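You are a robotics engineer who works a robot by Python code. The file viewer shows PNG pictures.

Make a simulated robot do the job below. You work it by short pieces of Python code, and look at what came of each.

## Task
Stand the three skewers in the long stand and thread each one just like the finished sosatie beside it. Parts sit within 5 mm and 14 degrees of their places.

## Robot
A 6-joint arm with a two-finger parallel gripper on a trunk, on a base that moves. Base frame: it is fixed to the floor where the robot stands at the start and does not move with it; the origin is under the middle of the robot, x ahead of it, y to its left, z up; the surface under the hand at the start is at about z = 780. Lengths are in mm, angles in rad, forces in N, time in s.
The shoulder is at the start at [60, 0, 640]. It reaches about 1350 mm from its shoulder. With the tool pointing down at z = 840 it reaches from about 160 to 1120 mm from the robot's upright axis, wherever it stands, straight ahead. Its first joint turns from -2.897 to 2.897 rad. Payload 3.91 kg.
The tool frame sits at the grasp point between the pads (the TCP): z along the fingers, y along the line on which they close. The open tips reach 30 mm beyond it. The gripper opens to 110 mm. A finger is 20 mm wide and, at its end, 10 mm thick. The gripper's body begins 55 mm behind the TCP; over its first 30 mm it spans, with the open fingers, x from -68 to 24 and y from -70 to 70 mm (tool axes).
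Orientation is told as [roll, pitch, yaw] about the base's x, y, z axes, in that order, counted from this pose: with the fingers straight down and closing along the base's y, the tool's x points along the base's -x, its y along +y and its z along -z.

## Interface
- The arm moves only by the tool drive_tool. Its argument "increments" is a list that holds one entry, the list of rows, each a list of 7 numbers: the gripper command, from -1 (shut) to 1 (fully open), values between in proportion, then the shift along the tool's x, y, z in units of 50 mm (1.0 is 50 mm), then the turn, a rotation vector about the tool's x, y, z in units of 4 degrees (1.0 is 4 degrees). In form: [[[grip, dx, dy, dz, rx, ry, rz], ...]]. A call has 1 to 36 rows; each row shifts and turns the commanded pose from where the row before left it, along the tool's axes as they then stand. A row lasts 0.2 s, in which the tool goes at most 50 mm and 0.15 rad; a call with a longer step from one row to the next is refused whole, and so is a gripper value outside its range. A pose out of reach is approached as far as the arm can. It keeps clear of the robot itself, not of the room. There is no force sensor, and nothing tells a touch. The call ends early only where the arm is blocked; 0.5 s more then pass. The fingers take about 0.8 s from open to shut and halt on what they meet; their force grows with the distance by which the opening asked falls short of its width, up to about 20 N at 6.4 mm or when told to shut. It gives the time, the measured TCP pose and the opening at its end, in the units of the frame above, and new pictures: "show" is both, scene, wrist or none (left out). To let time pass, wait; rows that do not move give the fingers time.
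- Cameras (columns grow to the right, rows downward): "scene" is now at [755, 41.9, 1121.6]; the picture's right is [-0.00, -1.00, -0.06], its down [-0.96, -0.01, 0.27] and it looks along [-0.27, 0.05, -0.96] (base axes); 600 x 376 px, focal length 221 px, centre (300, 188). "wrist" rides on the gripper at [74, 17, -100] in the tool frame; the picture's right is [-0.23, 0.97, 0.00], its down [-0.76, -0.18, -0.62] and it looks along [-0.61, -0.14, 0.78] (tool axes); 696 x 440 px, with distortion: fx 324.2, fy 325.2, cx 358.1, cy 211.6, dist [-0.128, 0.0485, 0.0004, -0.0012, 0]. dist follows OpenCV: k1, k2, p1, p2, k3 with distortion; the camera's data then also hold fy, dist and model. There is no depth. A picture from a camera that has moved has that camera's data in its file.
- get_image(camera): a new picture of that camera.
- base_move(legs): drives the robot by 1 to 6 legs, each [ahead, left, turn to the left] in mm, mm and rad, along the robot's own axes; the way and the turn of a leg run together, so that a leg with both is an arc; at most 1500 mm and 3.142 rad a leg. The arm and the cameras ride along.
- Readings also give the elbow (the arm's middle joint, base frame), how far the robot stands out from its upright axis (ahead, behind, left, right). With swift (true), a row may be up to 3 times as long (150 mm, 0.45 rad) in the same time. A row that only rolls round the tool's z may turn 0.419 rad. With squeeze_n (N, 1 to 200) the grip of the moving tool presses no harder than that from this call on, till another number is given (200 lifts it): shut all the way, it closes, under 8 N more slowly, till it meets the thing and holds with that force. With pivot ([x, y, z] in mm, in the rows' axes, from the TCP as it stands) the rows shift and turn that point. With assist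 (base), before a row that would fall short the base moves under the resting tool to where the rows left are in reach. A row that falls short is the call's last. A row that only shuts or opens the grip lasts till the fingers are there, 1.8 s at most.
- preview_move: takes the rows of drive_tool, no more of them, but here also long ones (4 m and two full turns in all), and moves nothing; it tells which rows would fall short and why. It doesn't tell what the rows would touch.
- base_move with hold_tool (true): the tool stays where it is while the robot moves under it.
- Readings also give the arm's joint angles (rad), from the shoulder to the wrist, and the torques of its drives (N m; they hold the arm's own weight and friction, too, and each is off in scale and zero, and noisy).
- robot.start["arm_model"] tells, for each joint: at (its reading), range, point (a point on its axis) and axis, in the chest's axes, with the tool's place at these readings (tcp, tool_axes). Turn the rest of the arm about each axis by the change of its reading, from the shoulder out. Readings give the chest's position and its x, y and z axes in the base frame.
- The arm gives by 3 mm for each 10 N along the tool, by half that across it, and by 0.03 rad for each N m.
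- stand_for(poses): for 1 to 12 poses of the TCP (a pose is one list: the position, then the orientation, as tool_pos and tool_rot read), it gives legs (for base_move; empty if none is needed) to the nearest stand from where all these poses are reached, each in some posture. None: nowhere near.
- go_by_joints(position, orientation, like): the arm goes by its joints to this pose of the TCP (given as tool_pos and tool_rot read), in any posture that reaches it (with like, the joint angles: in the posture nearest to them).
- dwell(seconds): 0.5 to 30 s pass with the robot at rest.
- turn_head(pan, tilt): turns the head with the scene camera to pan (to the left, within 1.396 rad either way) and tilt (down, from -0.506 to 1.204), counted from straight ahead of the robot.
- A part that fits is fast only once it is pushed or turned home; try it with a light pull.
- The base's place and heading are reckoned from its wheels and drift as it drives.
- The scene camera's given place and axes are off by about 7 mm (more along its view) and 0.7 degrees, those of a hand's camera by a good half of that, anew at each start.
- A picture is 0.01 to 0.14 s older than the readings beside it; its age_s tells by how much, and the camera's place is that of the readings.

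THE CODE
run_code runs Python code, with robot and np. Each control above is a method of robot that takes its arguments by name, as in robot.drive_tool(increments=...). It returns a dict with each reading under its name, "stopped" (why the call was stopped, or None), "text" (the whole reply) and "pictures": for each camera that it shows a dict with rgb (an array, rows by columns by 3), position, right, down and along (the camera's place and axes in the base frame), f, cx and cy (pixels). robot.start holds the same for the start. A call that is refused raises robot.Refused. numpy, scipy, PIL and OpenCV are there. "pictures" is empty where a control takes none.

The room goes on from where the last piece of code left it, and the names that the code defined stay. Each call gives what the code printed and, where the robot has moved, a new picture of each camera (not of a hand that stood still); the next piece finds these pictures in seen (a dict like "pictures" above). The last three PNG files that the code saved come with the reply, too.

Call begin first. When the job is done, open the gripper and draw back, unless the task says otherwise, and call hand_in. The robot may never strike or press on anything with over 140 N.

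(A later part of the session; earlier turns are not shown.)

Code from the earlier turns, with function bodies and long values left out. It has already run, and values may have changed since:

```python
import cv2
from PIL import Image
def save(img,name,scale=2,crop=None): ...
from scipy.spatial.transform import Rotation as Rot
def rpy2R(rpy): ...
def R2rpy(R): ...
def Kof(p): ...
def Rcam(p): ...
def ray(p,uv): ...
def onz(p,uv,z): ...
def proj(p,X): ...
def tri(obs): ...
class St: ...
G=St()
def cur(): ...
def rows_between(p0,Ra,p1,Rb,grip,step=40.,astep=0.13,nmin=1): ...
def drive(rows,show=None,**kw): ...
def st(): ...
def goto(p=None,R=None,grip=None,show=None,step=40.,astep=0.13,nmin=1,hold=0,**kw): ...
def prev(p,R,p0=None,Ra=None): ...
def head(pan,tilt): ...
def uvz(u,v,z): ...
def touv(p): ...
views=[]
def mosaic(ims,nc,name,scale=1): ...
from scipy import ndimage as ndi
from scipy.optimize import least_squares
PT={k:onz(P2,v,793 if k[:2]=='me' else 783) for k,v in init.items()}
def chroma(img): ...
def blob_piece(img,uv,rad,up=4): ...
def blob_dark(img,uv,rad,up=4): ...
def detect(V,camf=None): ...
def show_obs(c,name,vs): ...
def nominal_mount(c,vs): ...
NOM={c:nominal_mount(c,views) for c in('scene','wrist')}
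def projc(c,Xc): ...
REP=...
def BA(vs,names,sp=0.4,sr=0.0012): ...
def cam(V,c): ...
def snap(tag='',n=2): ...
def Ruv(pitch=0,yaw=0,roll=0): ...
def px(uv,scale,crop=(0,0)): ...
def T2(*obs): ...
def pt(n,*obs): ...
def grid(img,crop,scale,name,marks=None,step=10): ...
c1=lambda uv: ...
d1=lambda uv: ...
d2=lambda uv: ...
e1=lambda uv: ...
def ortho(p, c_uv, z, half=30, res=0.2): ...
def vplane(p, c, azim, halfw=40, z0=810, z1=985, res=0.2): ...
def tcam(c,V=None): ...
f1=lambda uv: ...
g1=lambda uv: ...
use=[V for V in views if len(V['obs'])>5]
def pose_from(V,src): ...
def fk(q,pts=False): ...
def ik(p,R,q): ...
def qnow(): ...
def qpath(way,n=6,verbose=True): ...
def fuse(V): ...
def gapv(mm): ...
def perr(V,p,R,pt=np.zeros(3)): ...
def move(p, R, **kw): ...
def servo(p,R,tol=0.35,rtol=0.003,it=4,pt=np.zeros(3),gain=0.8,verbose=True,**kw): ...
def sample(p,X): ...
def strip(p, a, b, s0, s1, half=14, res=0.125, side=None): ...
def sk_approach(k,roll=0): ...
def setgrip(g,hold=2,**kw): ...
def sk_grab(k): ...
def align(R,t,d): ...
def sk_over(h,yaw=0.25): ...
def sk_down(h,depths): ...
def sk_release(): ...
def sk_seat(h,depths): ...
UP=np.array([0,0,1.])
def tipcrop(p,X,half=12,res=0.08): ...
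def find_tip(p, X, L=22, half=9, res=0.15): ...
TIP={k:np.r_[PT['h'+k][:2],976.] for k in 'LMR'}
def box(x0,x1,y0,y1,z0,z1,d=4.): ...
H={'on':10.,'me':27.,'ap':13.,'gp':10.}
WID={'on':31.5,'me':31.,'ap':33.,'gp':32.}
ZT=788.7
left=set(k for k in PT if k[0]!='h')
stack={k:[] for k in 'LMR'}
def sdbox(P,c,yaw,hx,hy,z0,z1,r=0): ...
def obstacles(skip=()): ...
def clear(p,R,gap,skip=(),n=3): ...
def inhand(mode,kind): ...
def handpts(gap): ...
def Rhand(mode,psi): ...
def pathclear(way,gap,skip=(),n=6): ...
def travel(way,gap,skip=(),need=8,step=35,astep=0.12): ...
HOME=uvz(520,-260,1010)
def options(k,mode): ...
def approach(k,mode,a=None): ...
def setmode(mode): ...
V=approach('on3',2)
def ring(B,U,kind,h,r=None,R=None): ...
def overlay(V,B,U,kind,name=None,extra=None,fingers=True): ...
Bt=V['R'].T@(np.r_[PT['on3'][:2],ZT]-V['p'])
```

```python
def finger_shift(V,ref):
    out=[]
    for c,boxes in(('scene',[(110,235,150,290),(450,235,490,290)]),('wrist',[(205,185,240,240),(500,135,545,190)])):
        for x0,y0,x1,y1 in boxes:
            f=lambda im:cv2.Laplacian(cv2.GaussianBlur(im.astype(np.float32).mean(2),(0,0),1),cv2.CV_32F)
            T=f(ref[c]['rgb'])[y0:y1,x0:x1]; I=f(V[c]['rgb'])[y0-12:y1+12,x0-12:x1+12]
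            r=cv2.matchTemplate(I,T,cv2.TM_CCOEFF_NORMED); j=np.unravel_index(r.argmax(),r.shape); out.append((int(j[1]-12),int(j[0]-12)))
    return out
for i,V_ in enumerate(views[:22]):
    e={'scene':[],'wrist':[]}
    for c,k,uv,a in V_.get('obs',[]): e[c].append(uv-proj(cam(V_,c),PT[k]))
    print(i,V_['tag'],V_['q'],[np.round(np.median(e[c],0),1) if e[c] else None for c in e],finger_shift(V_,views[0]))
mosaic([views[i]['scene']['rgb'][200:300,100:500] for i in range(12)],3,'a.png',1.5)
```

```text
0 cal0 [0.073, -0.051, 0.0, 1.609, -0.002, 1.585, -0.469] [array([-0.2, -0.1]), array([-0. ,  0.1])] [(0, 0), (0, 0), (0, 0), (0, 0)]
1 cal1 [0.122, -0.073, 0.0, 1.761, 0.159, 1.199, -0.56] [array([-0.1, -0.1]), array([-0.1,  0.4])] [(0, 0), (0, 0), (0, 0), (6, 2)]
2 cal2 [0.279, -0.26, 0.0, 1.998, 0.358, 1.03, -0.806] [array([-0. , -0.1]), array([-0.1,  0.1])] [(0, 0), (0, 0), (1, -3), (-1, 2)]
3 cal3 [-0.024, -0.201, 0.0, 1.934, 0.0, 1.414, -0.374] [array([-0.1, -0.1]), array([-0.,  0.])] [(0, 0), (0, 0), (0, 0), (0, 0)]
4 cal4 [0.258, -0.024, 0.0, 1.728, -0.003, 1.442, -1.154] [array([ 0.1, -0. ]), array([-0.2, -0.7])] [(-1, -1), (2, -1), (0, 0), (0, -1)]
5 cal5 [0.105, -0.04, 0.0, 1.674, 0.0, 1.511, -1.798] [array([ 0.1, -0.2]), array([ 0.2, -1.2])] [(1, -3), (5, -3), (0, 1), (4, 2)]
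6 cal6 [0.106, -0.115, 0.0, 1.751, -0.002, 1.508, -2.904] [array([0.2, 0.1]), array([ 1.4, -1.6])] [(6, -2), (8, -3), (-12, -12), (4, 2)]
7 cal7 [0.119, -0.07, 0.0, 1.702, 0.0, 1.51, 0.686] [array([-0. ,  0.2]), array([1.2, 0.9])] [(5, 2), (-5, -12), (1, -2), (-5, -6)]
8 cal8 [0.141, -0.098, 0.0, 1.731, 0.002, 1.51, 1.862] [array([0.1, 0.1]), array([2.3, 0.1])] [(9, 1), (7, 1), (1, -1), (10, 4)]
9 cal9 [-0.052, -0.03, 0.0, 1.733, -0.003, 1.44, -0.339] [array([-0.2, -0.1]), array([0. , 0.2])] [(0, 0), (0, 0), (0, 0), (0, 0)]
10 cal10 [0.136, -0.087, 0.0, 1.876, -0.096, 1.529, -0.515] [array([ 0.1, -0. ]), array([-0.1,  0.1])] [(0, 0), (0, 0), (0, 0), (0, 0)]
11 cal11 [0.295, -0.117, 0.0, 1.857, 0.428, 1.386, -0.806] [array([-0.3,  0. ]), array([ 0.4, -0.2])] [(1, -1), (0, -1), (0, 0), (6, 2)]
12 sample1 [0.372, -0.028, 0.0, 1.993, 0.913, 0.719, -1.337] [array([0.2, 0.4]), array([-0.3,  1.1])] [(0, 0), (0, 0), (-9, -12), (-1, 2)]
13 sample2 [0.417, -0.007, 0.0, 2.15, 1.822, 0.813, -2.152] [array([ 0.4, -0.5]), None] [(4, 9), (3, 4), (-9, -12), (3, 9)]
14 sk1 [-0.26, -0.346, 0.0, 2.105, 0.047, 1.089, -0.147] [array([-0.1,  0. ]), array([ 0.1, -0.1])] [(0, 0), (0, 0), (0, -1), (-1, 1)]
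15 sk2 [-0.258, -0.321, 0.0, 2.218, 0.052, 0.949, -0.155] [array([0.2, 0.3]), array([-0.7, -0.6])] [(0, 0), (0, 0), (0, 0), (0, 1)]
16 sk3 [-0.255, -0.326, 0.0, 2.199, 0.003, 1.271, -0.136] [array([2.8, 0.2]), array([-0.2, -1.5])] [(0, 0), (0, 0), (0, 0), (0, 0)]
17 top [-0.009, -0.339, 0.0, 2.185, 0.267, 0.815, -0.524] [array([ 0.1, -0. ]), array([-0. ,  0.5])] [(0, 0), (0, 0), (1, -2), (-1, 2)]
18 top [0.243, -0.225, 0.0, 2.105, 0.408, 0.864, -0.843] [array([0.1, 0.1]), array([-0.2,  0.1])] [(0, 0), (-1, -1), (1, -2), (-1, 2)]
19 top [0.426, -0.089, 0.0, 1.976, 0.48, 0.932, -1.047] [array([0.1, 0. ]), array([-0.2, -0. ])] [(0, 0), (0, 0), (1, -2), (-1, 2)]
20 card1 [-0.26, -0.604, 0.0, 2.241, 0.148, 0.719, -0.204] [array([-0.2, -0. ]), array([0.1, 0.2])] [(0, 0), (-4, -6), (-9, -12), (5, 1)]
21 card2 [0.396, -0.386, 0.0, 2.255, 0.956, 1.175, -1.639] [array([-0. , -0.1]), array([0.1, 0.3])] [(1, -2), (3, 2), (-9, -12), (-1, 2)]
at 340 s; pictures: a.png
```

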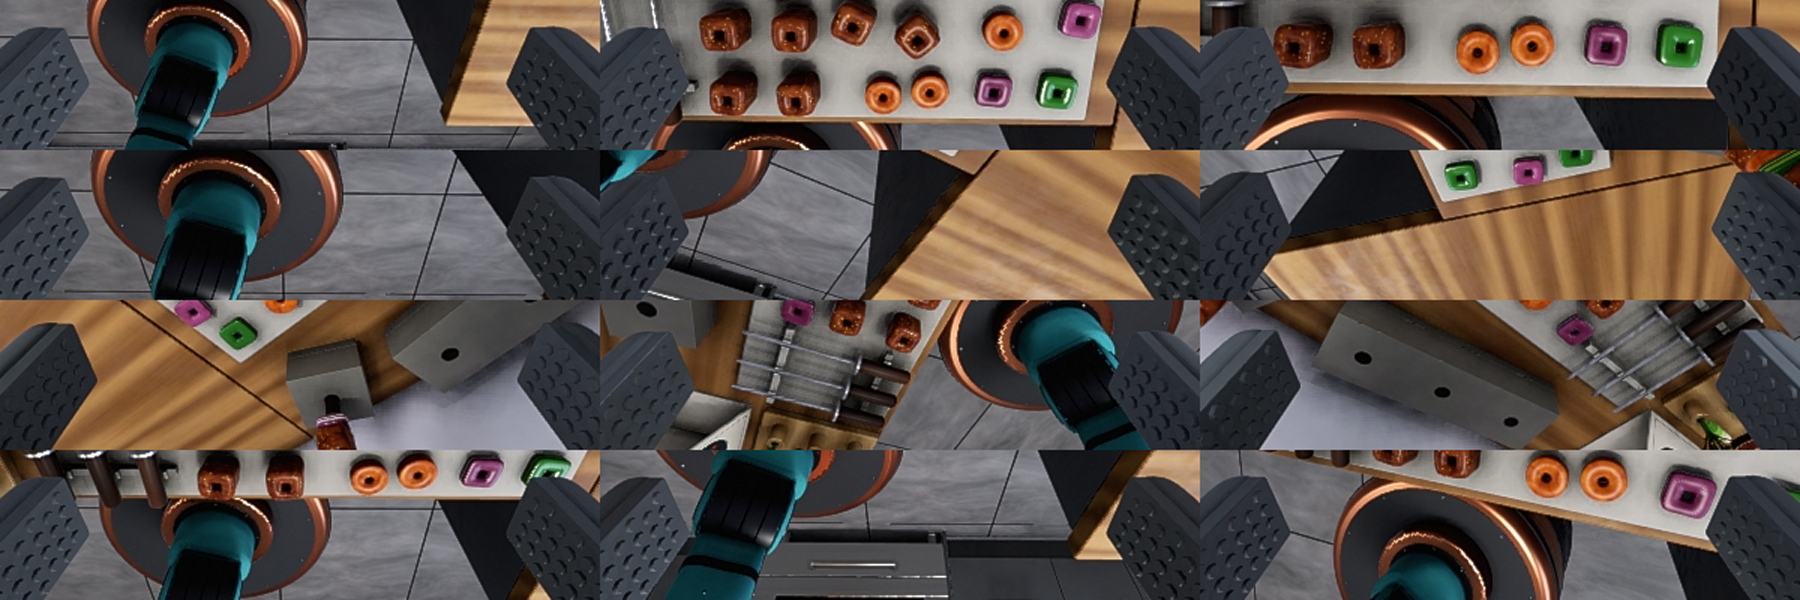

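```python
for V_ in views[-5:]: V_['obs']=[o for o in detect(V_,cam) if o[0]=='wrist']
use2=[V_ for V_ in use if V_['tag']!='sk3']+views[-5:-3]
def BA2(vs,names,sp=0.15,sr=0.0004,rotw=True):
    nv=len(vs);idx={k:i for i,k in enumerate(names)}
    O={c:[(i,idx[k],uv) for i,V in enumerate(vs) for cc,k,uv,a in V['obs'] if cc==c and k in idx] for c in NOM}
    O={c:(np.array([o[0] for o in O[c]]),np.array([o[1] for o in O[c]]),np.array([o[2] for o in O[c]])) for c in O}
    PR=[fuse(V) for V in vs]; P0=np.array([a for a,b in PR]);Rs=Rot.from_matrix([b for a,b in PR])
    X0=np.array([PT[k] for k in names])
    def un(x):
        M={c:(REP[c][0]+x[6*j:6*j+3],REP[c][1]@Rot.from_rotvec(x[6*j+3:6*j+6]/1000).as_matrix()) for j,c in enumerate(NOM)}
        d=x[18:18+6*nv].reshape(nv,6); X=X0+x[18+6*nv:].reshape(-1,3)
        return M,P0+d[:,:3],(Rot.from_rotvec(d[:,3:]/1000)*Rs).as_matrix(),X,d
    def rep(x):
        M,Pv,Rv,X,d=un(x);res=[]
        for c in O:
            i,j,uv=O[c]
            D=X[j]-Pv[i]-Rv[i]@M[c][0]
            if c=='scene': D=(D-x[12:15])@Rot.from_rotvec(x[15:18]/1000).as_matrix()
            res.append(projc(c,np.einsum('nji,nj->ni',Rv[i],D)@M[c][1])-uv)
        return res,d
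    def f(x):
        res,d=rep(x)
        e=np.concatenate([r.ravel() for r in res])/0.3
        e=np.sign(e)*np.sqrt(4*np.log1p(e*e/4))
        return np.r_[e,(d[:,:3]/sp).ravel(),(d[:,3:]/1000/sr).ravel(),x[:3]/7,x[3:6]/12,x[6:9]/4,x[9:12]/7,x[12:15]/7,x[15:18]/(12 if rotw else .01)]
    sol=least_squares(f,np.zeros(18+6*nv+3*len(names)),max_nfev=100)
    M,Pv,Rv,X,d=un(sol.x); res,_=rep(sol.x)
    sd=np.sqrt(np.diag(np.linalg.inv(sol.jac.T@sol.jac)))
    print('x',sol.x[:18].reshape(3,6),'\nsd',sd[:18].reshape(3,6)); print('cost',sol.cost,'median res',[np.median(np.linalg.norm(r,axis=1)) for r in res],'pose dev',d.std(0))
    return M,sol.x[12:15],sol.x[15:18]/1000,dict(zip(names,X))
outA=BA2(use2,list(PT)); outB=BA2(use2,list(PT),rotw=False)
for o in(outA,outB): print([touv(o[3][k]-PT[k]) for k in('hL','hR','on3','me1')])
```

```text
x [[-0.86  0.65  0.68 -4.4   0.4   2.2 ]
 [-3.54 -3.9  -0.53 -3.19 10.05 -4.91]
 [ 0.53 -1.88  0.07  1.69 -0.85  0.38]] 
sd [[0.16 0.16 0.16 0.61 0.52 0.47]
 [0.18 0.15 0.18 0.61 0.46 0.38]
 [0.17 0.17 0.15 0.57 0.61 0.42]]
cost 344.15576950998775 median res [np.float64(0.23070670513391875), np.float64(0.2327410607011306)] pose dev [0.1  0.1  0.08 0.12 0.1  0.18]
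x [[-0.69  0.44  0.64 -3.92 -0.09  1.87]
 [-3.74 -3.84 -0.57 -2.58  9.72 -5.03]
 [ 0.75 -1.38  0.11  0.   -0.    0.  ]] 
sd [[0.14 0.12 0.16 0.55 0.4  0.37]
 [0.17 0.15 0.18 0.58 0.45 0.37]
 [0.05 0.05 0.14 0.01 0.01 0.01]]
cost 349.07809210546156 median res [np.float64(0.2323749261101955), np.float64(0.24809532793999012)] pose dev [0.09 0.09 0.08 0.11 0.1  0.18]
[array([ 0.02, -1.26,  0.37]), array([-0.18, -1.24,  0.44]), array([ 0.22, -1.49, -0.19]), array([ 0.2 , -1.38, -0.09])]
[array([ 0.01, -1.31,  0.21]), array([-0.19, -1.25,  0.33]), array([ 0.19, -1.48, -0.06]), array([ 0.23, -1.4 , -0.11])]
at 340 s; pictures: none, as the robot has not moved
```

```python
MNT,DEL,_,X=outB; PT.update(X)
for k in TIP: TIP[k]=TIP[k]+DEL
def cam(V,c):
    p=dict(V[c]); Rc=V['R']@MNT[c][1]
    p.update(position=V['p']+V['R']@MNT[c][0]+(DEL if c=='scene' else 0),right=Rc[:,0],down=Rc[:,1],along=Rc[:,2]); return p
def tcam(c,V):
    p=dict(V[c]); Rc=MNT[c][1]
    p.update(position=MNT[c][0]+(V['R'].T@DEL if c=='scene' else 0),right=Rc[:,0],down=Rc[:,1],along=Rc[:,2]); return p
Vx=views[13]
for n,a,b in [('+y,-x',(127,657),(1003,452)),('+y,+x',(177,768),(1003,337)),('-y,-x',(1064,657),(320,580)),('-y,+x',(1015,768),(273,487))]:
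    print(n,tri([(tcam('scene',Vx),px(a,3,(100,0))),(tcam('wrist',Vx),px(b,3,(150,0)))]))
YC=-0.4
def overlay(V,B,U,kind,name=None,extra=None,fingers=True):
    ims=[]
    for c in('scene','wrist'):
        p=tcam(c,V); h=H[kind]; g=V['gap']/2
        marks=[proj(p,ring(B,U,kind,h-1.5)),proj(p,ring(B,U,kind,h-1,4))]
        if fingers: marks+=[proj(p,np.array([[-9.3,YC+sg*g,15],[-9.3,YC+sg*g,28.7],[9.3,YC+sg*g,28.7],[9.3,YC+sg*g,15]])) for sg in(1,-1)]
        if extra is not None: marks+=[proj(p,e) for e in extra]
        cx,cy=proj(p,B+U*h/2).astype(int); r=90 if c=='scene' else 75; cy=int(np.clip(cy,r,p['rgb'].shape[0]-r))
        ims.append(grid(p['rgb'],(cx-r,cy-r,cx+r,cy+r),4 if c=='scene' else 4.8,None,marks))
    M=np.hstack(ims)
    if name: Image.fromarray(M).save(name)
    return M
Bt=V['R'].T@(np.r_[PT['on3'][:2],ZT]-V['p']); print(Bt)
overlay(V,Bt,G.U0,'on','a.png');
```

```text
+y,-x (array([-9.32, 54.71, 28.82]), [array([-2.4,  0.1]), array([-1.4, -0.6])])
+y,+x (array([ 9.21, 54.83, 29.01]), [array([-1.6,  0.1]), array([-1.2, -0.4])])
-y,-x (array([ -9.08, -55.56,  28.81]), [array([1.1, 0.2]), array([ 0.5, -0.4])])
-y,+x (array([  9.18, -55.6 ,  28.73]), [array([1. , 0.2]), array([ 0.6, -0.4])])
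[-6.71  2.78 32.75]
at 340 s; pictures: a.png
```

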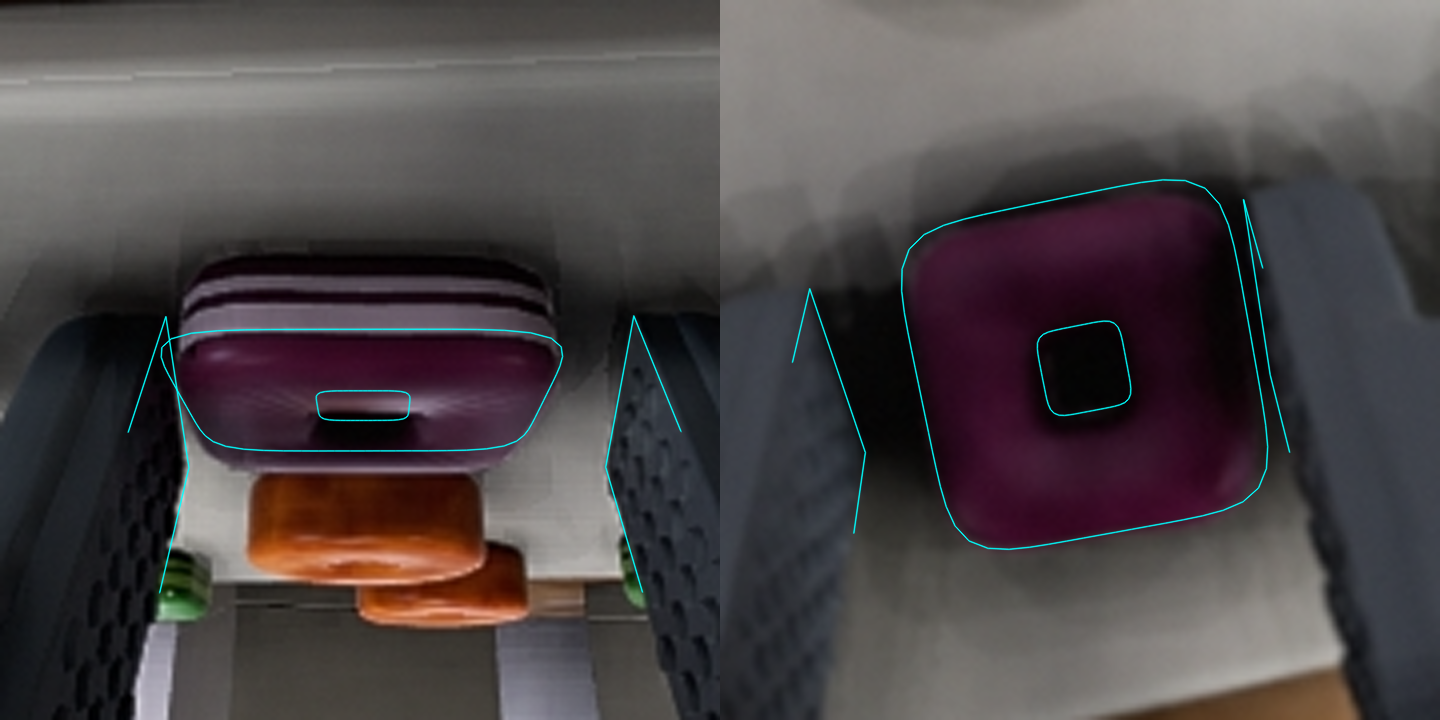

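```python
ZT=789.7; WID.update(on=31.,me=30.5,gp=31.5)
_hp2=handpts
def handpts(gap):
    d=_hp2(gap); d['finger']=d['finger']+[0,-1.4,0]; return d
def inhand(mode,kind):
    R=Rhand(mode,0); fw=uvz(1,0,0); corner=np.array([9.3 if mode==1 else -9.3,YC,28.8])
    hc,df={'on':(1.1,4.),'gp':(1.1,3.),'ap':(1.5,3.5),'me':(3.,3.5)}[kind]
    return corner+R.T@(fw*df-UP*hc), R.T@UP
def grab(sq=10):
    k=G.k; V=views[-1]; Bt=V['R'].T@(np.r_[PT[k][:2],ZT]-V['p'])
    G.B=Bt.copy(); G.U=V['R'].T@UP; G.B[1]=YC; G.U[1]=0; G.U/=np.linalg.norm(G.U)
    setgrip(-1.0,5,squeeze_n=sq); Va=snap('closed')
    goto(G.cp+[0,0,10],step=5); goto(G.cp+[0,0,45],step=20); Vb=snap('lifted')
    print('gap',Va['gap'],Vb['gap'],'B',G.B,'U',G.U); left.discard(k)
    overlay(Vb,G.B,G.U,k[:2],'a.png'); return Vb
G.B0,G.U0=inhand(2,'on'); c=np.r_[PT['on3'][:2],ZT]
V=servo(c-G.Rp@G.B0,G.Rp,pt=G.B0,it=2,tol=0.7,rtol=0.02,step=3)
V=grab()
```

```text
err uvz [ 0.16 -0.18  0.57] mrad [1.95 4.59 2.55]
gap 30.5 30.5 B [-6.7  -0.4  32.07] U [ 0.47  0.   -0.88]
at 345 s; pictures: scene, wrist, a.png
```

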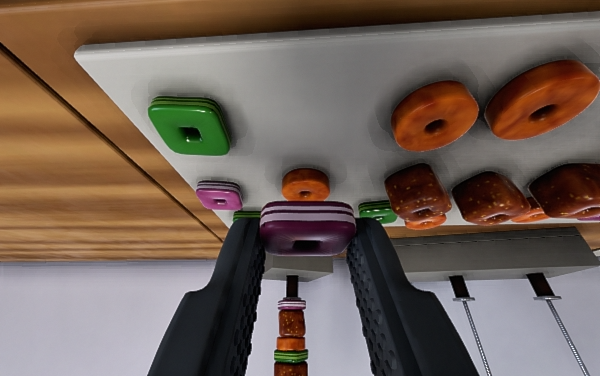

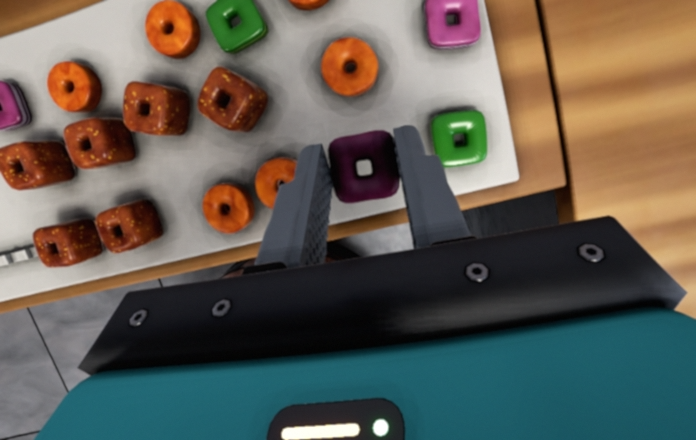

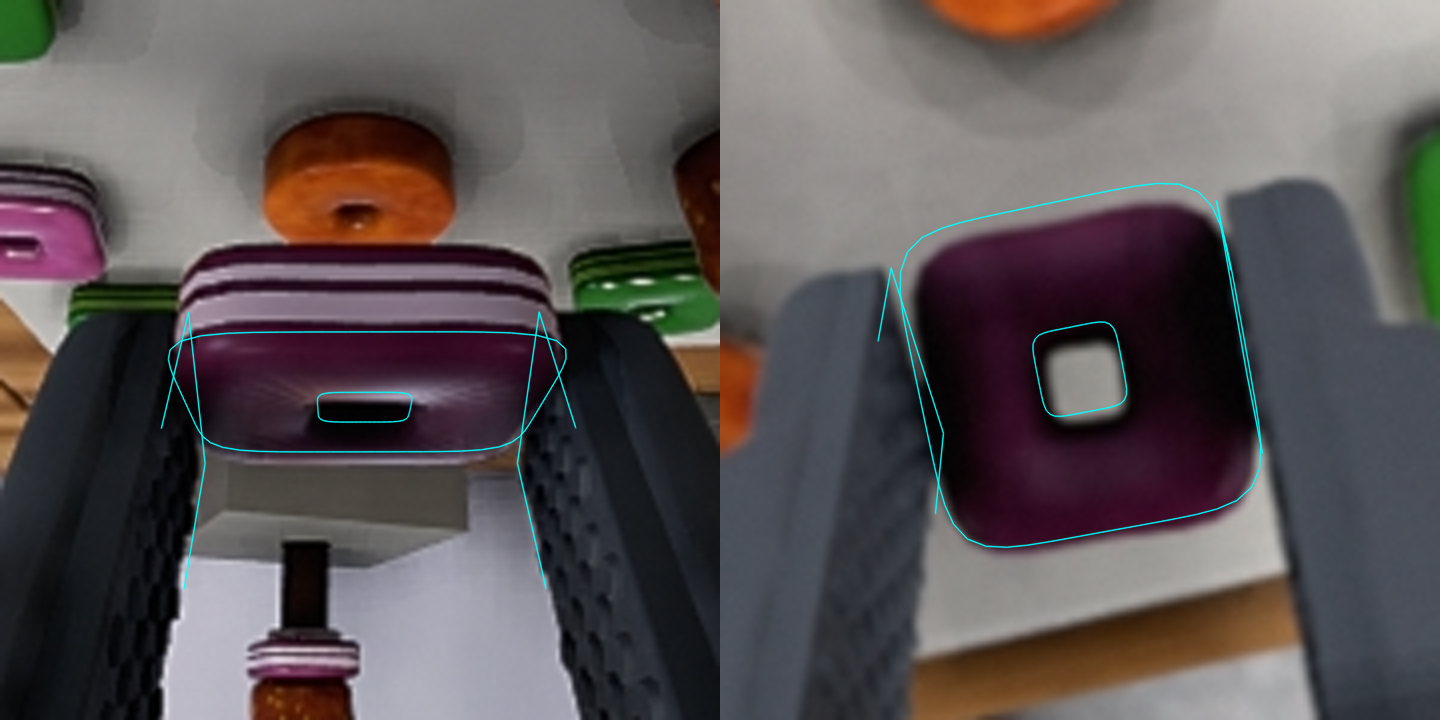

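```python
def axes(U):
    e2=np.array([0,1.,0]);e2=e2-U*(e2@U);e2/=np.linalg.norm(e2);return np.cross(e2,U),e2
def topcam(): return 'wrist' if G.mode==2 else 'scene'
def sidecam(): return 'scene' if G.mode==2 else 'wrist'
def toportho(V,C,U,half=22,res=0.1):
    e1,e2=axes(U); a=np.arange(-half,half,res)+res/2; A,Bb=np.meshgrid(a,a)
    return sample(tcam(topcam(),V),C+A[...,None]*e2+Bb[...,None]*e1),a
def find_hole(V,apply=True):
    kind=G.k[:2]; C=G.B+G.U*H[kind]/2; im,a=toportho(V,C,G.U); e1,e2=axes(G.U)
    A,Bb=np.meshgrid(a,a); mn=cv2.GaussianBlur(im.astype(np.float32).min(2),(0,0),2); near=np.hypot(A,Bb)<7
    lo=np.median(mn[(np.hypot(A,Bb)<9)&(np.hypot(A,Bb)>6)]); hi=mn[np.hypot(A,Bb)<4].max()
    m=(mn>(lo+hi)/2)&near&(chroma(im)<0.3); lab,n=ndi.label(m); d=np.zeros(2);ar=0
    if n and hi>lo+40:
        l=1+np.argmax([(lab==i+1).sum() for i in range(n)]); mm=lab==l; d=np.array([A[mm].mean(),Bb[mm].mean()]); ar=mm.sum()*0.01
    print('hole offset (y,e1)',d,'area',round(ar,1))
    if apply and ar>4: G.B=G.B+d[0]*e2+d[1]*e1
    im=im.copy(); c=((d+22)/0.1).astype(int); cv2.drawMarker(im,tuple(int(x) for x in c),(0,255,255),cv2.MARKER_CROSS,14)
    cv2.circle(im,tuple(int(x) for x in c),int(WID[kind]*5),(0,255,255),1,cv2.LINE_AA)
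    return im
def standoff(sk,spin):
    G.sk=sk; R=align(Rhand(G.mode,np.radians(spin)),G.U,UP); G.Rt=R; G.fw=uvz(np.cos(np.radians(spin)),np.sin(np.radians(spin)),0)
    T=TIP[sk]; G.bp[:]=0;G.br[:]=0; Rc=G.cR; c=touv(G.cp+Rc@G.B); t=touv(T)
    way=[(uvz(min(c[0],570),c[1],900)-Rc@G.B,Rc),(uvz(590,t[1],1000)-R@G.B,R),(T-G.fw*30+UP*12-R@G.B,R)]
    travel(way,32)
    return servo(*way[-1],pt=G.B,it=1,tol=0.6,rtol=0.006,verbose=False)
def tipview(V,name='a.png',more=[]):
    ims=[tipcrop(cam(V,c),TIP[G.sk],18,0.08) for c in (topcam(),sidecam())]
    mosaic(ims+more,3,name)
im=find_hole(V)
V=standoff('L',8.7); tipview(V,more=[im])
```

```text
hole offset (y,e1) [-0.01  1.54] area 44.0
path ((28.9, 'finger', 'skL'), 0.28, 0.86)
at 352 s; pictures: scene, wrist, a.png
```

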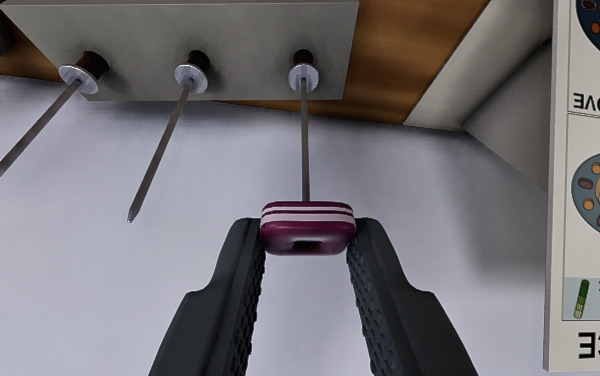

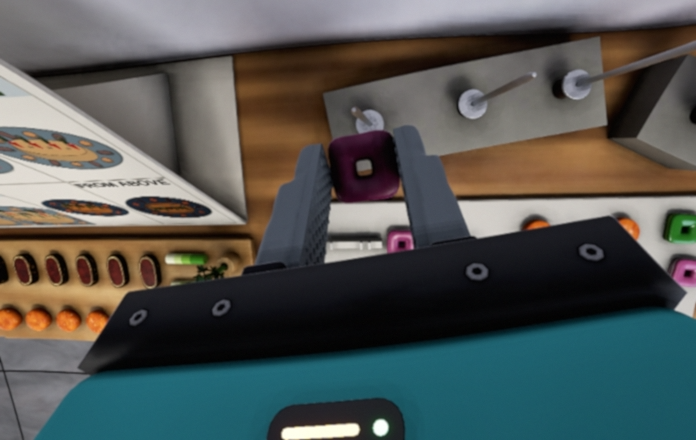

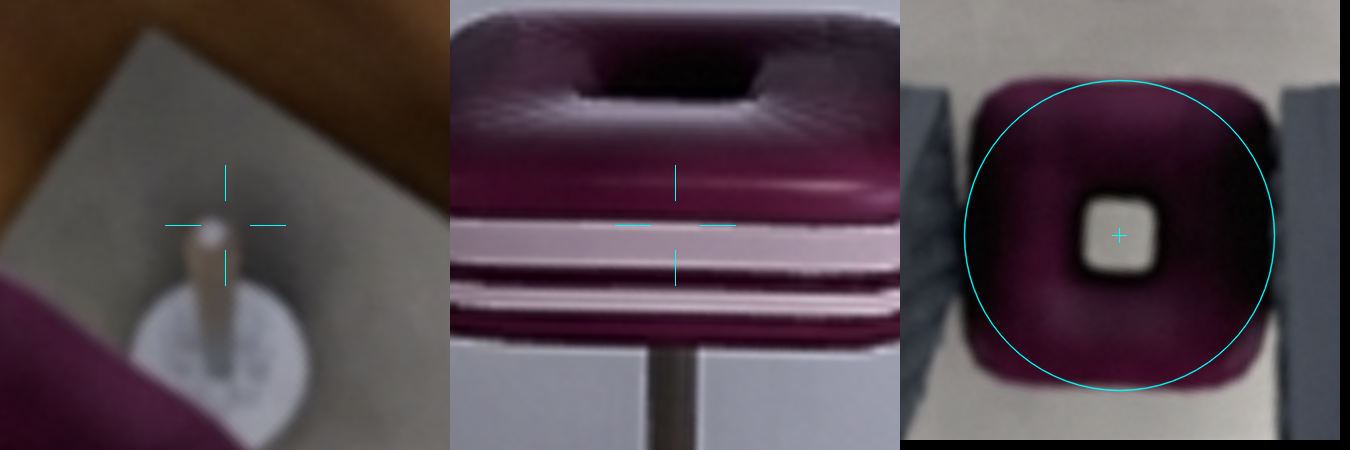

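```python
def tiportho(V,half=14,res=0.07,T=None):
    T=TIP[G.sk] if T is None else T
    im=ortho(cam(V,topcam()),touv(T),T[2]-0.5,half,res).copy(); c=im.shape[0]//2
    for dx,dy in((1,0),(-1,0),(0,1),(0,-1)): cv2.line(im,(c+dx*25,c+dy*25),(c+dx*70,c+dy*70),(0,255,255),1)
    return im
def find_tip_top(V,apply=True,rad=3.5):
    T=TIP[G.sk]; half,res=8,0.1
    g=ortho(cam(V,topcam()),touv(T),T[2]-0.5,half,res).astype(np.float32)[...,2]
    d=cv2.GaussianBlur(g,(0,0),6)-cv2.GaussianBlur(g,(0,0),14)
    a=(np.arange(g.shape[0])+.5)*res-half; du,dv=np.meshgrid(-a,-a,indexing='ij'); d[np.hypot(du,dv)>rad]=-99
    j=np.unravel_index(d.argmax(),d.shape); off=np.array([du[j],dv[j]]); print('tip offset (u,v)',off,'strength',round(float(d[j]),1))
    if apply: TIP[G.sk]=T+uvz(off[0],off[1],0)
    return off
def hover(dz=4):
    T=TIP[G.sk]; R=G.Rt
    move(T+UP*10-R@G.B,R,step=12)
    V=servo(T+UP*dz-R@G.B,R,pt=G.B,it=3,tol=0.55,rtol=0.02,step=4,verbose=False)
    print('hover err',touv(perr(V,T+UP*dz-R@G.B,R,G.B)[0]))
    return V
def hoverview(V):
    Tt=V['R'].T@(TIP[G.sk]-V['p'])
    return [tiportho(V),tipcrop(cam(V,sidecam()),TIP[G.sk],14,0.07)]
find_tip_top(V); i0=tiportho(V)
V=hover(); mosaic([i0]+hoverview(V),3,'a.png')
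```

```text
tip offset (u,v) [-1.15  0.35] strength 35.1
hover err [-0.42 -0.02  0.83]
at 357 s; pictures: scene, wrist, a.png
```

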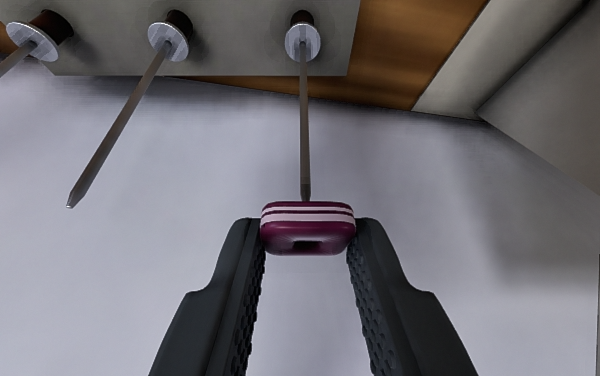

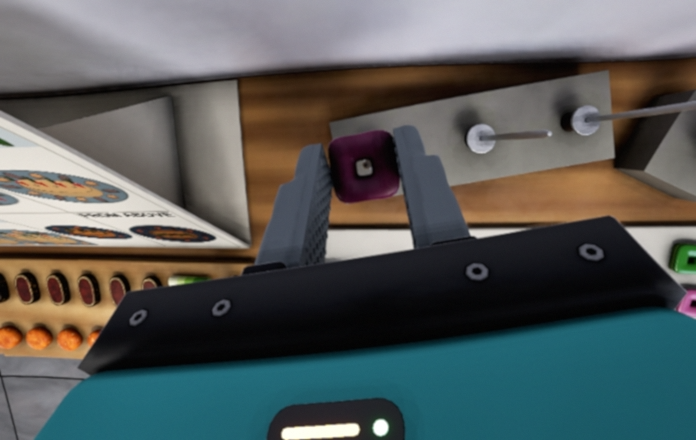

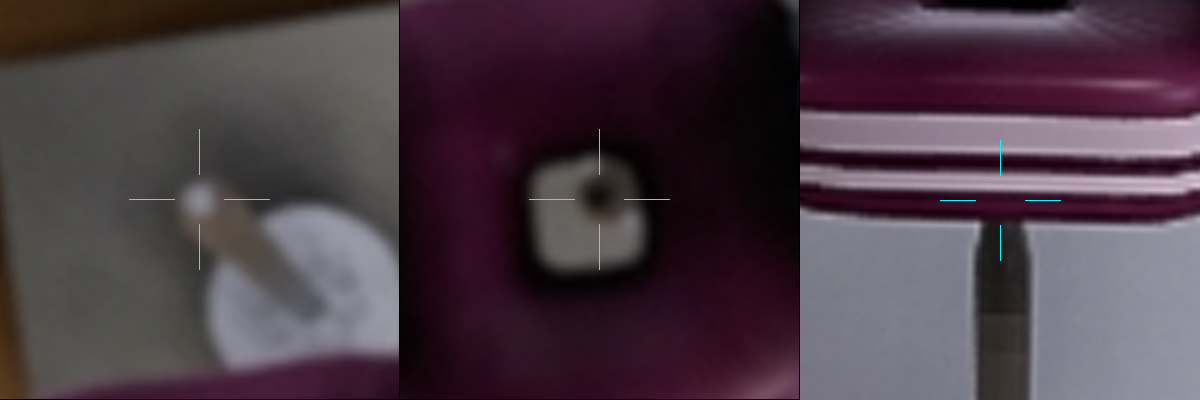

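```python
def axis_at(z,sk=None):
    sk=sk or G.sk; a=np.r_[PT['h'+sk][:2],815.];b=TIP[sk]; return a+(b-a)*(z-a[2])/(b[2]-a[2])
def lower(z,step=4):
    p=axis_at(z)-G.Rt@G.B; tq0=np.array(views[-1]['tq'])
    c=clear(p,G.Rt,32,(),2)
    if c[0][0]<4: raise RuntimeError(str(c))
    move(p,G.Rt,step=step); V=snap('lower',1); ep,er=perr(V,p,G.Rt,G.B)
    print('z',round(z+ep[2],1),'err',touv(ep),'dtq',(np.array(V['tq'])-tq0)[[1,3,4,5]],'gap',V['gap'],c)
    G.bp[:2]-=0.6*ep[:2]; G.z=z+ep[2]; G.ez=ep[2]
    return V
Va=lower(966,2.5); Vb=lower(950,4); Vc_=lower(915,7)
mosaic([V_['scene']['rgb'][120:376,200:400] for V_ in(Va,Vb,Vc_)],3,'a.png',2)
```

```text
z 965.6 err [-0.05  1.4  -0.36] dtq [-0.13  0.14  0.18 -0.18] gap 30.5 [(13.5, 'finger', 'skL'), (55.1, 'wcam', 'wall')]
z 949.7 err [ 0.66 -0.24 -0.35] dtq [-0.23 -0.48 -0.07  0.12] gap 30.5 [(13.4, 'finger', 'skL'), (55.1, 'wcam', 'wall')]
z 914.7 err [-0.39  0.67 -0.25] dtq [-1.13 -0.65 -0.06 -0.02] gap 30.5 [(13.3, 'finger', 'skL'), (31.3, 'body', 'skL')]
at 362 s; pictures: scene, wrist, a.png
```

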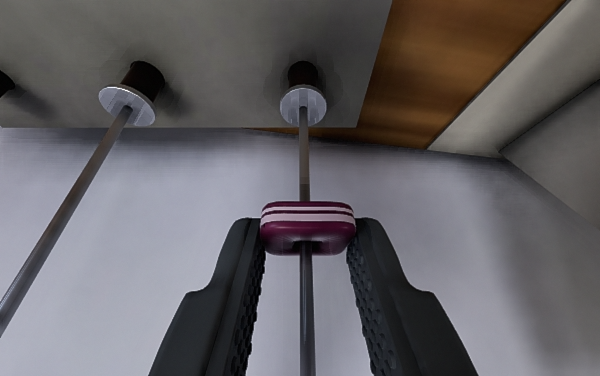

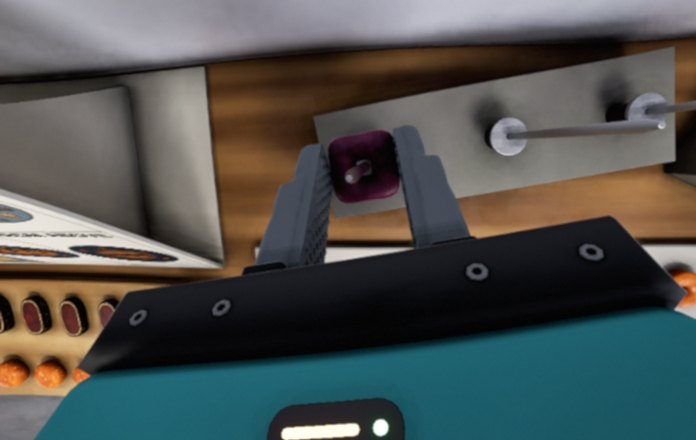

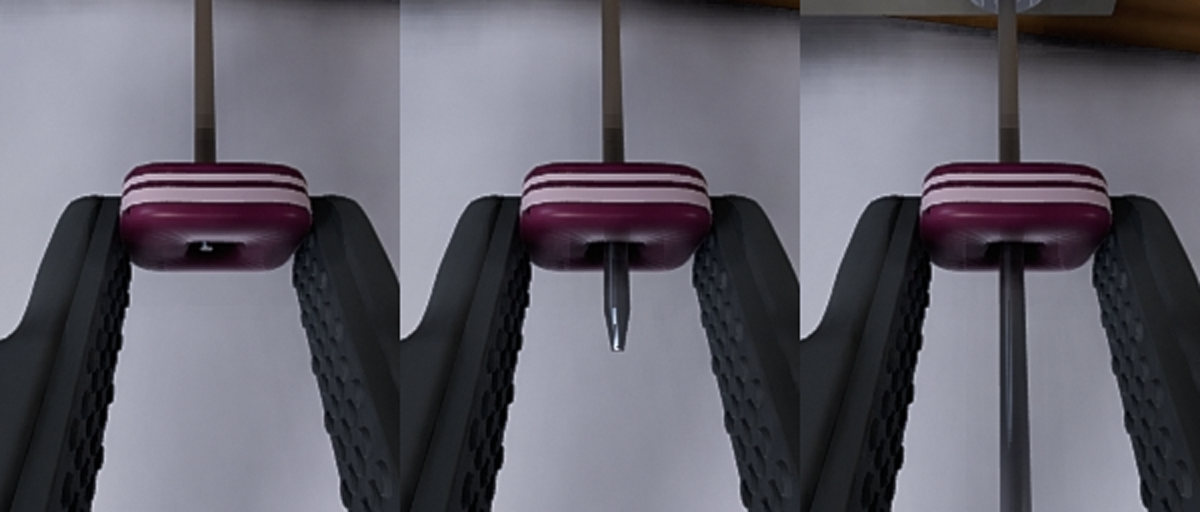

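```python
Va=lower(885,7); Vb=lower(865,6); Vc_=lower(856,3)
mosaic([V_['wrist']['rgb'][100:330,220:450] for V_ in(Va,Vb,Vc_)],3,'a.png',2)
```

```text
z 884.8 err [-1.12  0.57 -0.16] dtq [0.15 1.14 0.07 0.18] gap 30.5 [(9.5, 'body', 'skL'), (13.1, 'finger', 'skL')]
z 864.4 err [-0.48 -1.78 -0.64] dtq [-0.37  0.46 -0.17 -0.04] gap 30.5 [(9.6, 'body', 'skL'), (13.1, 'finger', 'skL')]
z 855.8 err [-0.88  0.93 -0.16] dtq [ 0.68 -0.69  0.1  -0.23] gap 30.5 [(9.6, 'body', 'skL'), (13.0, 'finger', 'skL')]
at 367 s; pictures: scene, wrist, a.png
```

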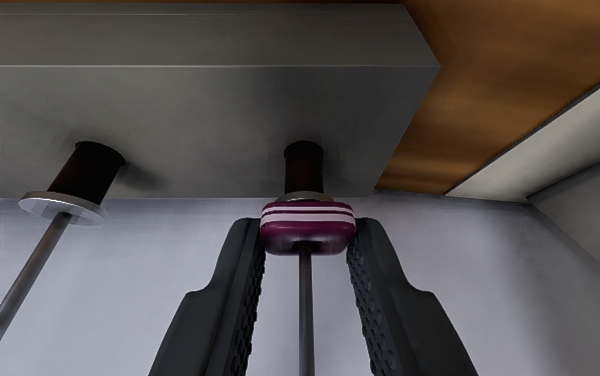

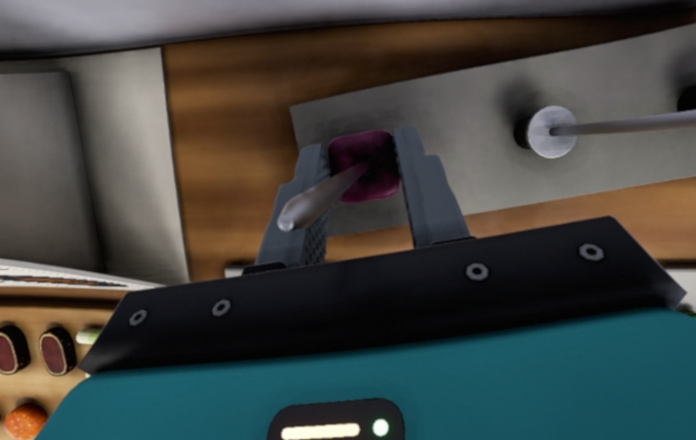

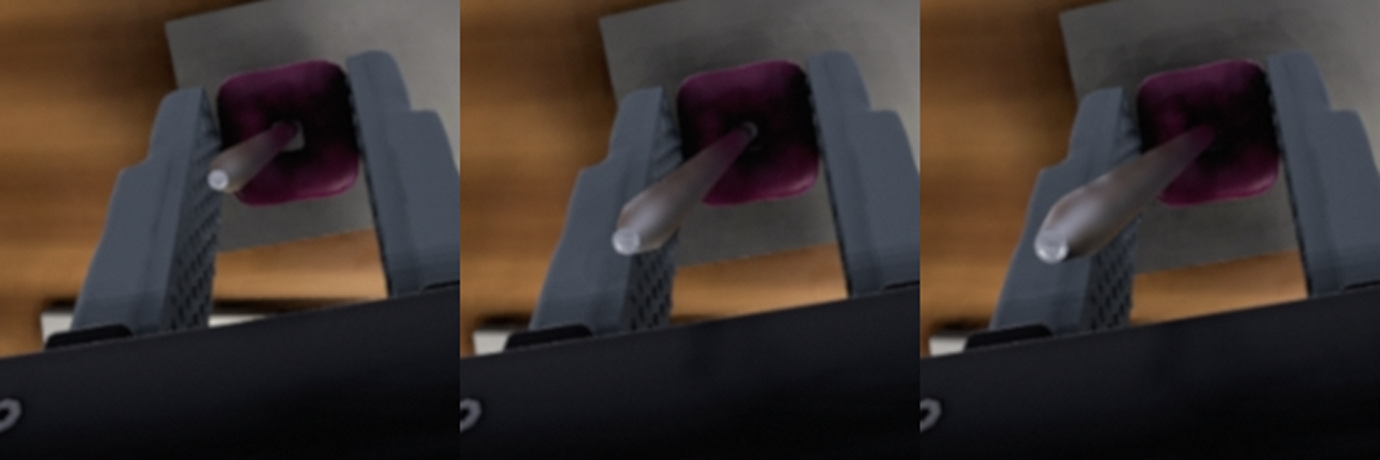

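```python
def release():
    setgrip(gapv(WID[G.k[:2]]+5),2); setgrip(gapv(46),1)
    stack[G.sk].append(G.k)
    p=G.cp-G.bp
    way=[(p-G.fw*12+UP*4,G.Rt),(p-G.fw*50+UP*20,G.Rt)]
    travel(way,46,need=0.5,step=10)
    V=snap('released'); return V
def sideview(V,sk):
    p=cam(V,sidecam()); X=axis_at(900,sk); d=X-p['position']
    return vplane(p,X,np.arctan2(d[1],d[0]),35,815,985,0.25)
lower(854.2,2); V=release(); mosaic([sideview(V,'L')],1,'a.png')
```

```text
z 853.9 err [ 0.36 -0.24 -0.26] dtq [-1.49  0.38 -0.05  0.05] gap 30.5 [(9.6, 'body', 'skL'), (13.0, 'finger', 'skL')]
path ((0.6, 'finger', 'stL'), 0.33, 0.73)
at 374 s; pictures: scene, wrist, a.png
```

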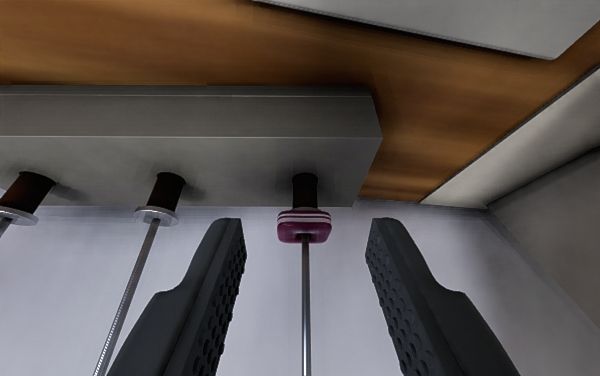

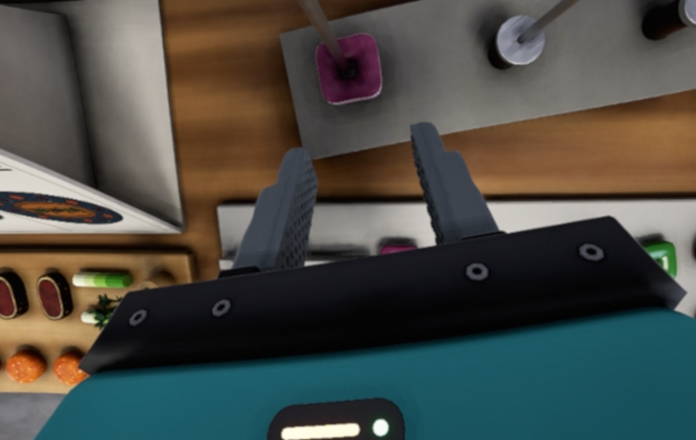

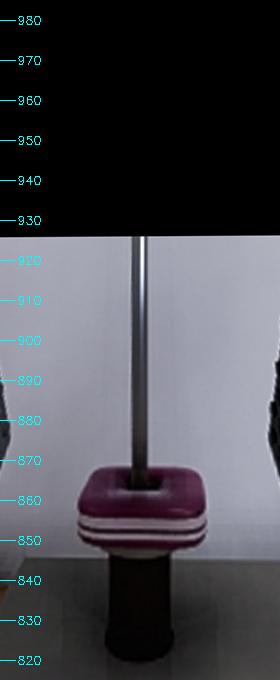

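```python
def leave():
    c=touv(G.cp); G.bp[:]=0;G.br[:]=0
    travel([(uvz(min(c[0],610),c[1],max(c[2],950)),G.cR)],46)
def fetch(k,mode,a=None):
    leave(); V=approach(k,mode,a); V=grab()
    if abs(V['gap']-WID[k[:2]])>3: raise RuntimeError('gap off')
    G.ih=find_hole(V); G.ov=overlay(V,G.B,G.U,k[:2]); return V
def bring(sk,spin):
    V=standoff(sk,spin); off=find_tip_top(V); i0=tiportho(V)
    V=hover(); top=np.hstack([cv2.resize(G.ih,(400,400)),i0]+hoverview(V)); ov=cv2.resize(G.ov,(1000,500))
    M=np.zeros((900,1600,3),np.uint8); M[:400]=top; M[400:,:1000]=ov; M[400:,1000:]=V['scene']['rgb'][126:376,150:450].repeat(2,0).repeat(2,1)
    Image.fromarray(M).save('a.png'); return V
def lower(z,step=4):
    p=axis_at(z)-G.Rt@G.B; tq0=np.array(views[-1]['tq'])
    c=clear(p,G.Rt,32,('st'+G.sk,),2)
    if c[0][0]<4: raise RuntimeError(str(c))
    move(p,G.Rt,step=step); V=snap('lower',1); ep,er=perr(V,p,G.Rt,G.B); dt=(np.array(V['tq'])-tq0)[[1,3,4,5]]
    print('z',round(z+ep[2],1),'err',touv(ep),'dtq',dt,'gap',V['gap'],c[0])
    G.bp[:2]-=0.35*ep[:2]; G.z=z+ep[2]; G.ez=ep[2]; G.dt=dt
    return V
def release():
    setgrip(gapv(WID[G.k[:2]]+5),2); setgrip(gapv(48),1)
    stack[G.sk].append(G.k)
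    p=G.cp-G.bp
    way=[(p-G.fw*12+UP*4,G.Rt),(p-G.fw*50+UP*20,G.Rt)]
    travel(way,48,skip=('st'+G.sk,),need=4,step=10)
    return snap('released')
V=fetch('me5',2); V=bring('L',26)
```

```text
path ((39.5, 'finger', 'stL'), 0.36, 0.78)
me5 [(8.116666666666665, -5, (8.2, 'finger', 'me6')), (2.9833333333333334, 85, (4.4, 'head', 'me6'))]
path ((20.7, 'finger', 'me5'), 0.18, 0.73)
err [-0.23 -0.47  0.53] tq [-0.8, -3.22, 0.9, -18.96, 0.06, -0.52, -0.07]
gap 30.8 30.8 B [-7.71 -0.4  33.65] U [ 0.47  0.   -0.88]
hole offset (y,e1) [0.06 0.44] area 29.2
path ((30.7, 'finger', 'skL'), 0.22, 0.77)
tip offset (u,v) [ 0.05 -0.05] strength 42.3
hover err [-0.14 -0.07  0.18]
Traceback (most recent call last):
  File "code51", line 29, in <module>
    V=fetch('me5',2); V=bring('L',26)
                        ~~~~~^^^^^^^^
  File "code51", line 11, in bring
    V=hover(); top=np.hstack([cv2.resize(G.ih,(400,400)),i0]+hoverview(V)); ov=cv2.resize(G.ov,(1000,500))
                   ~~~~~~~~~^^^^^^^^^^^^^^^^^^^^^^^^^^^^^^^^^^^^^^^^^^^^^^
ValueError: all the input array dimensions except for the concatenation axis must match exactly, but along dimension 0, the array at index 0 has size 400 and the array at index 1 has size 399
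at 399 s; pictures: scene, wrist, a.png
```

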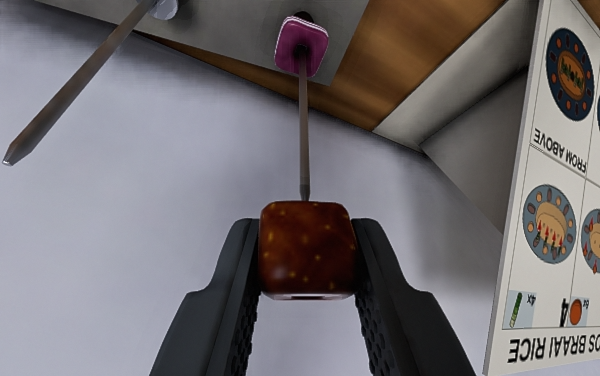

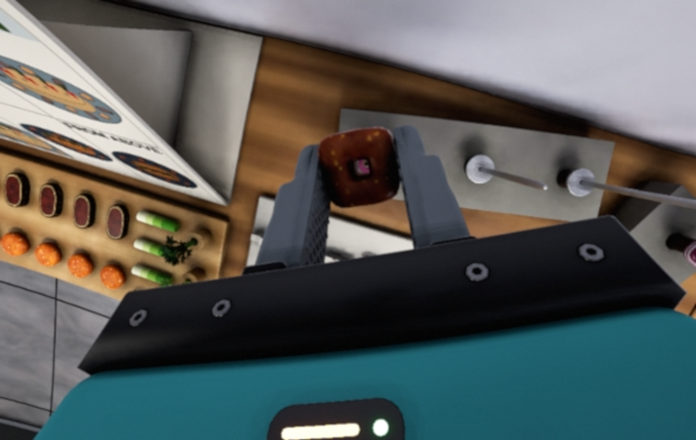

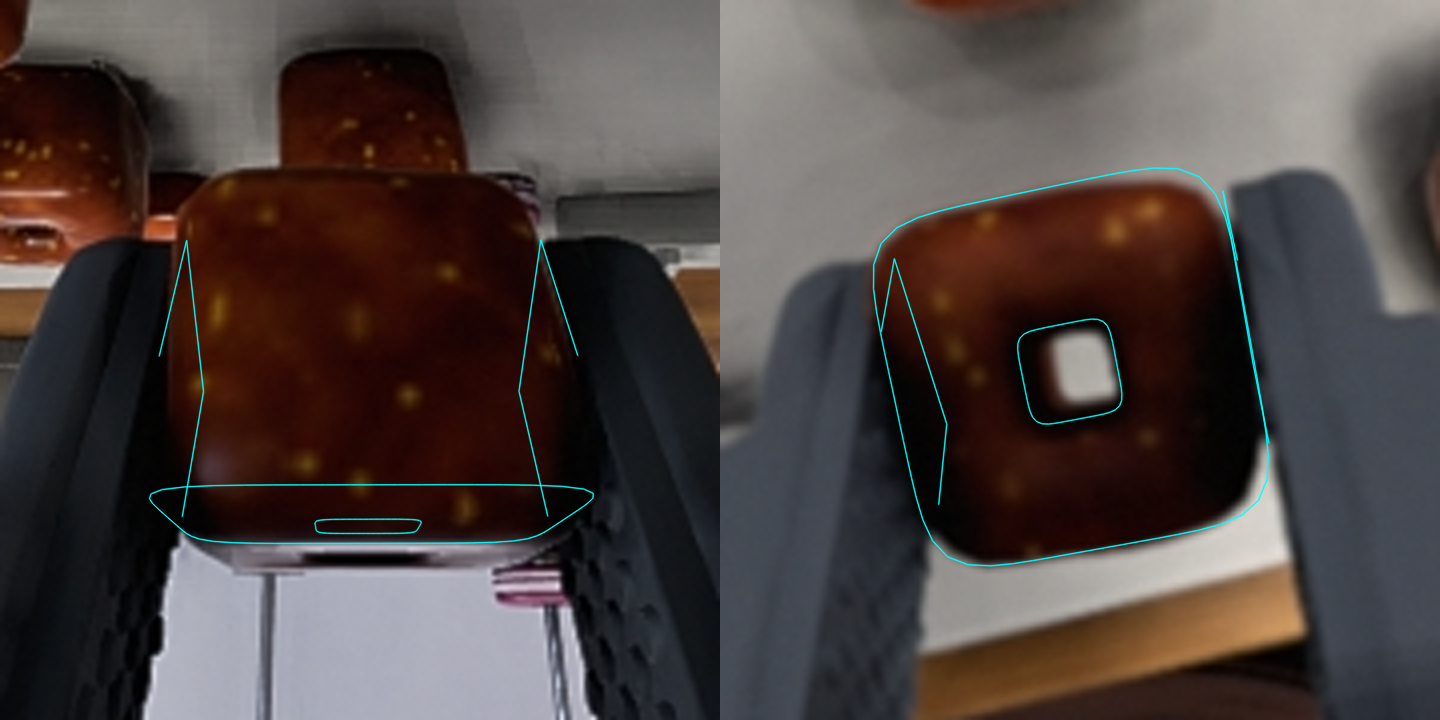

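```python
def sheet(V,i0):
    top=np.hstack([cv2.resize(i,(400,400)) for i in [G.ih,i0]+hoverview(V)]); ov=cv2.resize(G.ov,(1000,500))
    M=np.zeros((900,1600,3),np.uint8); M[:400]=top; M[400:,:1000]=ov; M[400:,1000:]=cv2.resize(V['scene']['rgb'][126:376,150:450],(600,500),interpolation=cv2.INTER_CUBIC)
    Image.fromarray(M).save('a.png')
def bring(sk,spin):
    V=standoff(sk,spin); off=find_tip_top(V); i0=tiportho(V)
    V=hover(); sheet(V,i0); return V
V=views[-1]; sheet(V,tiportho(views[-3]))
```

```text
at 399 s; pictures: a.png
```

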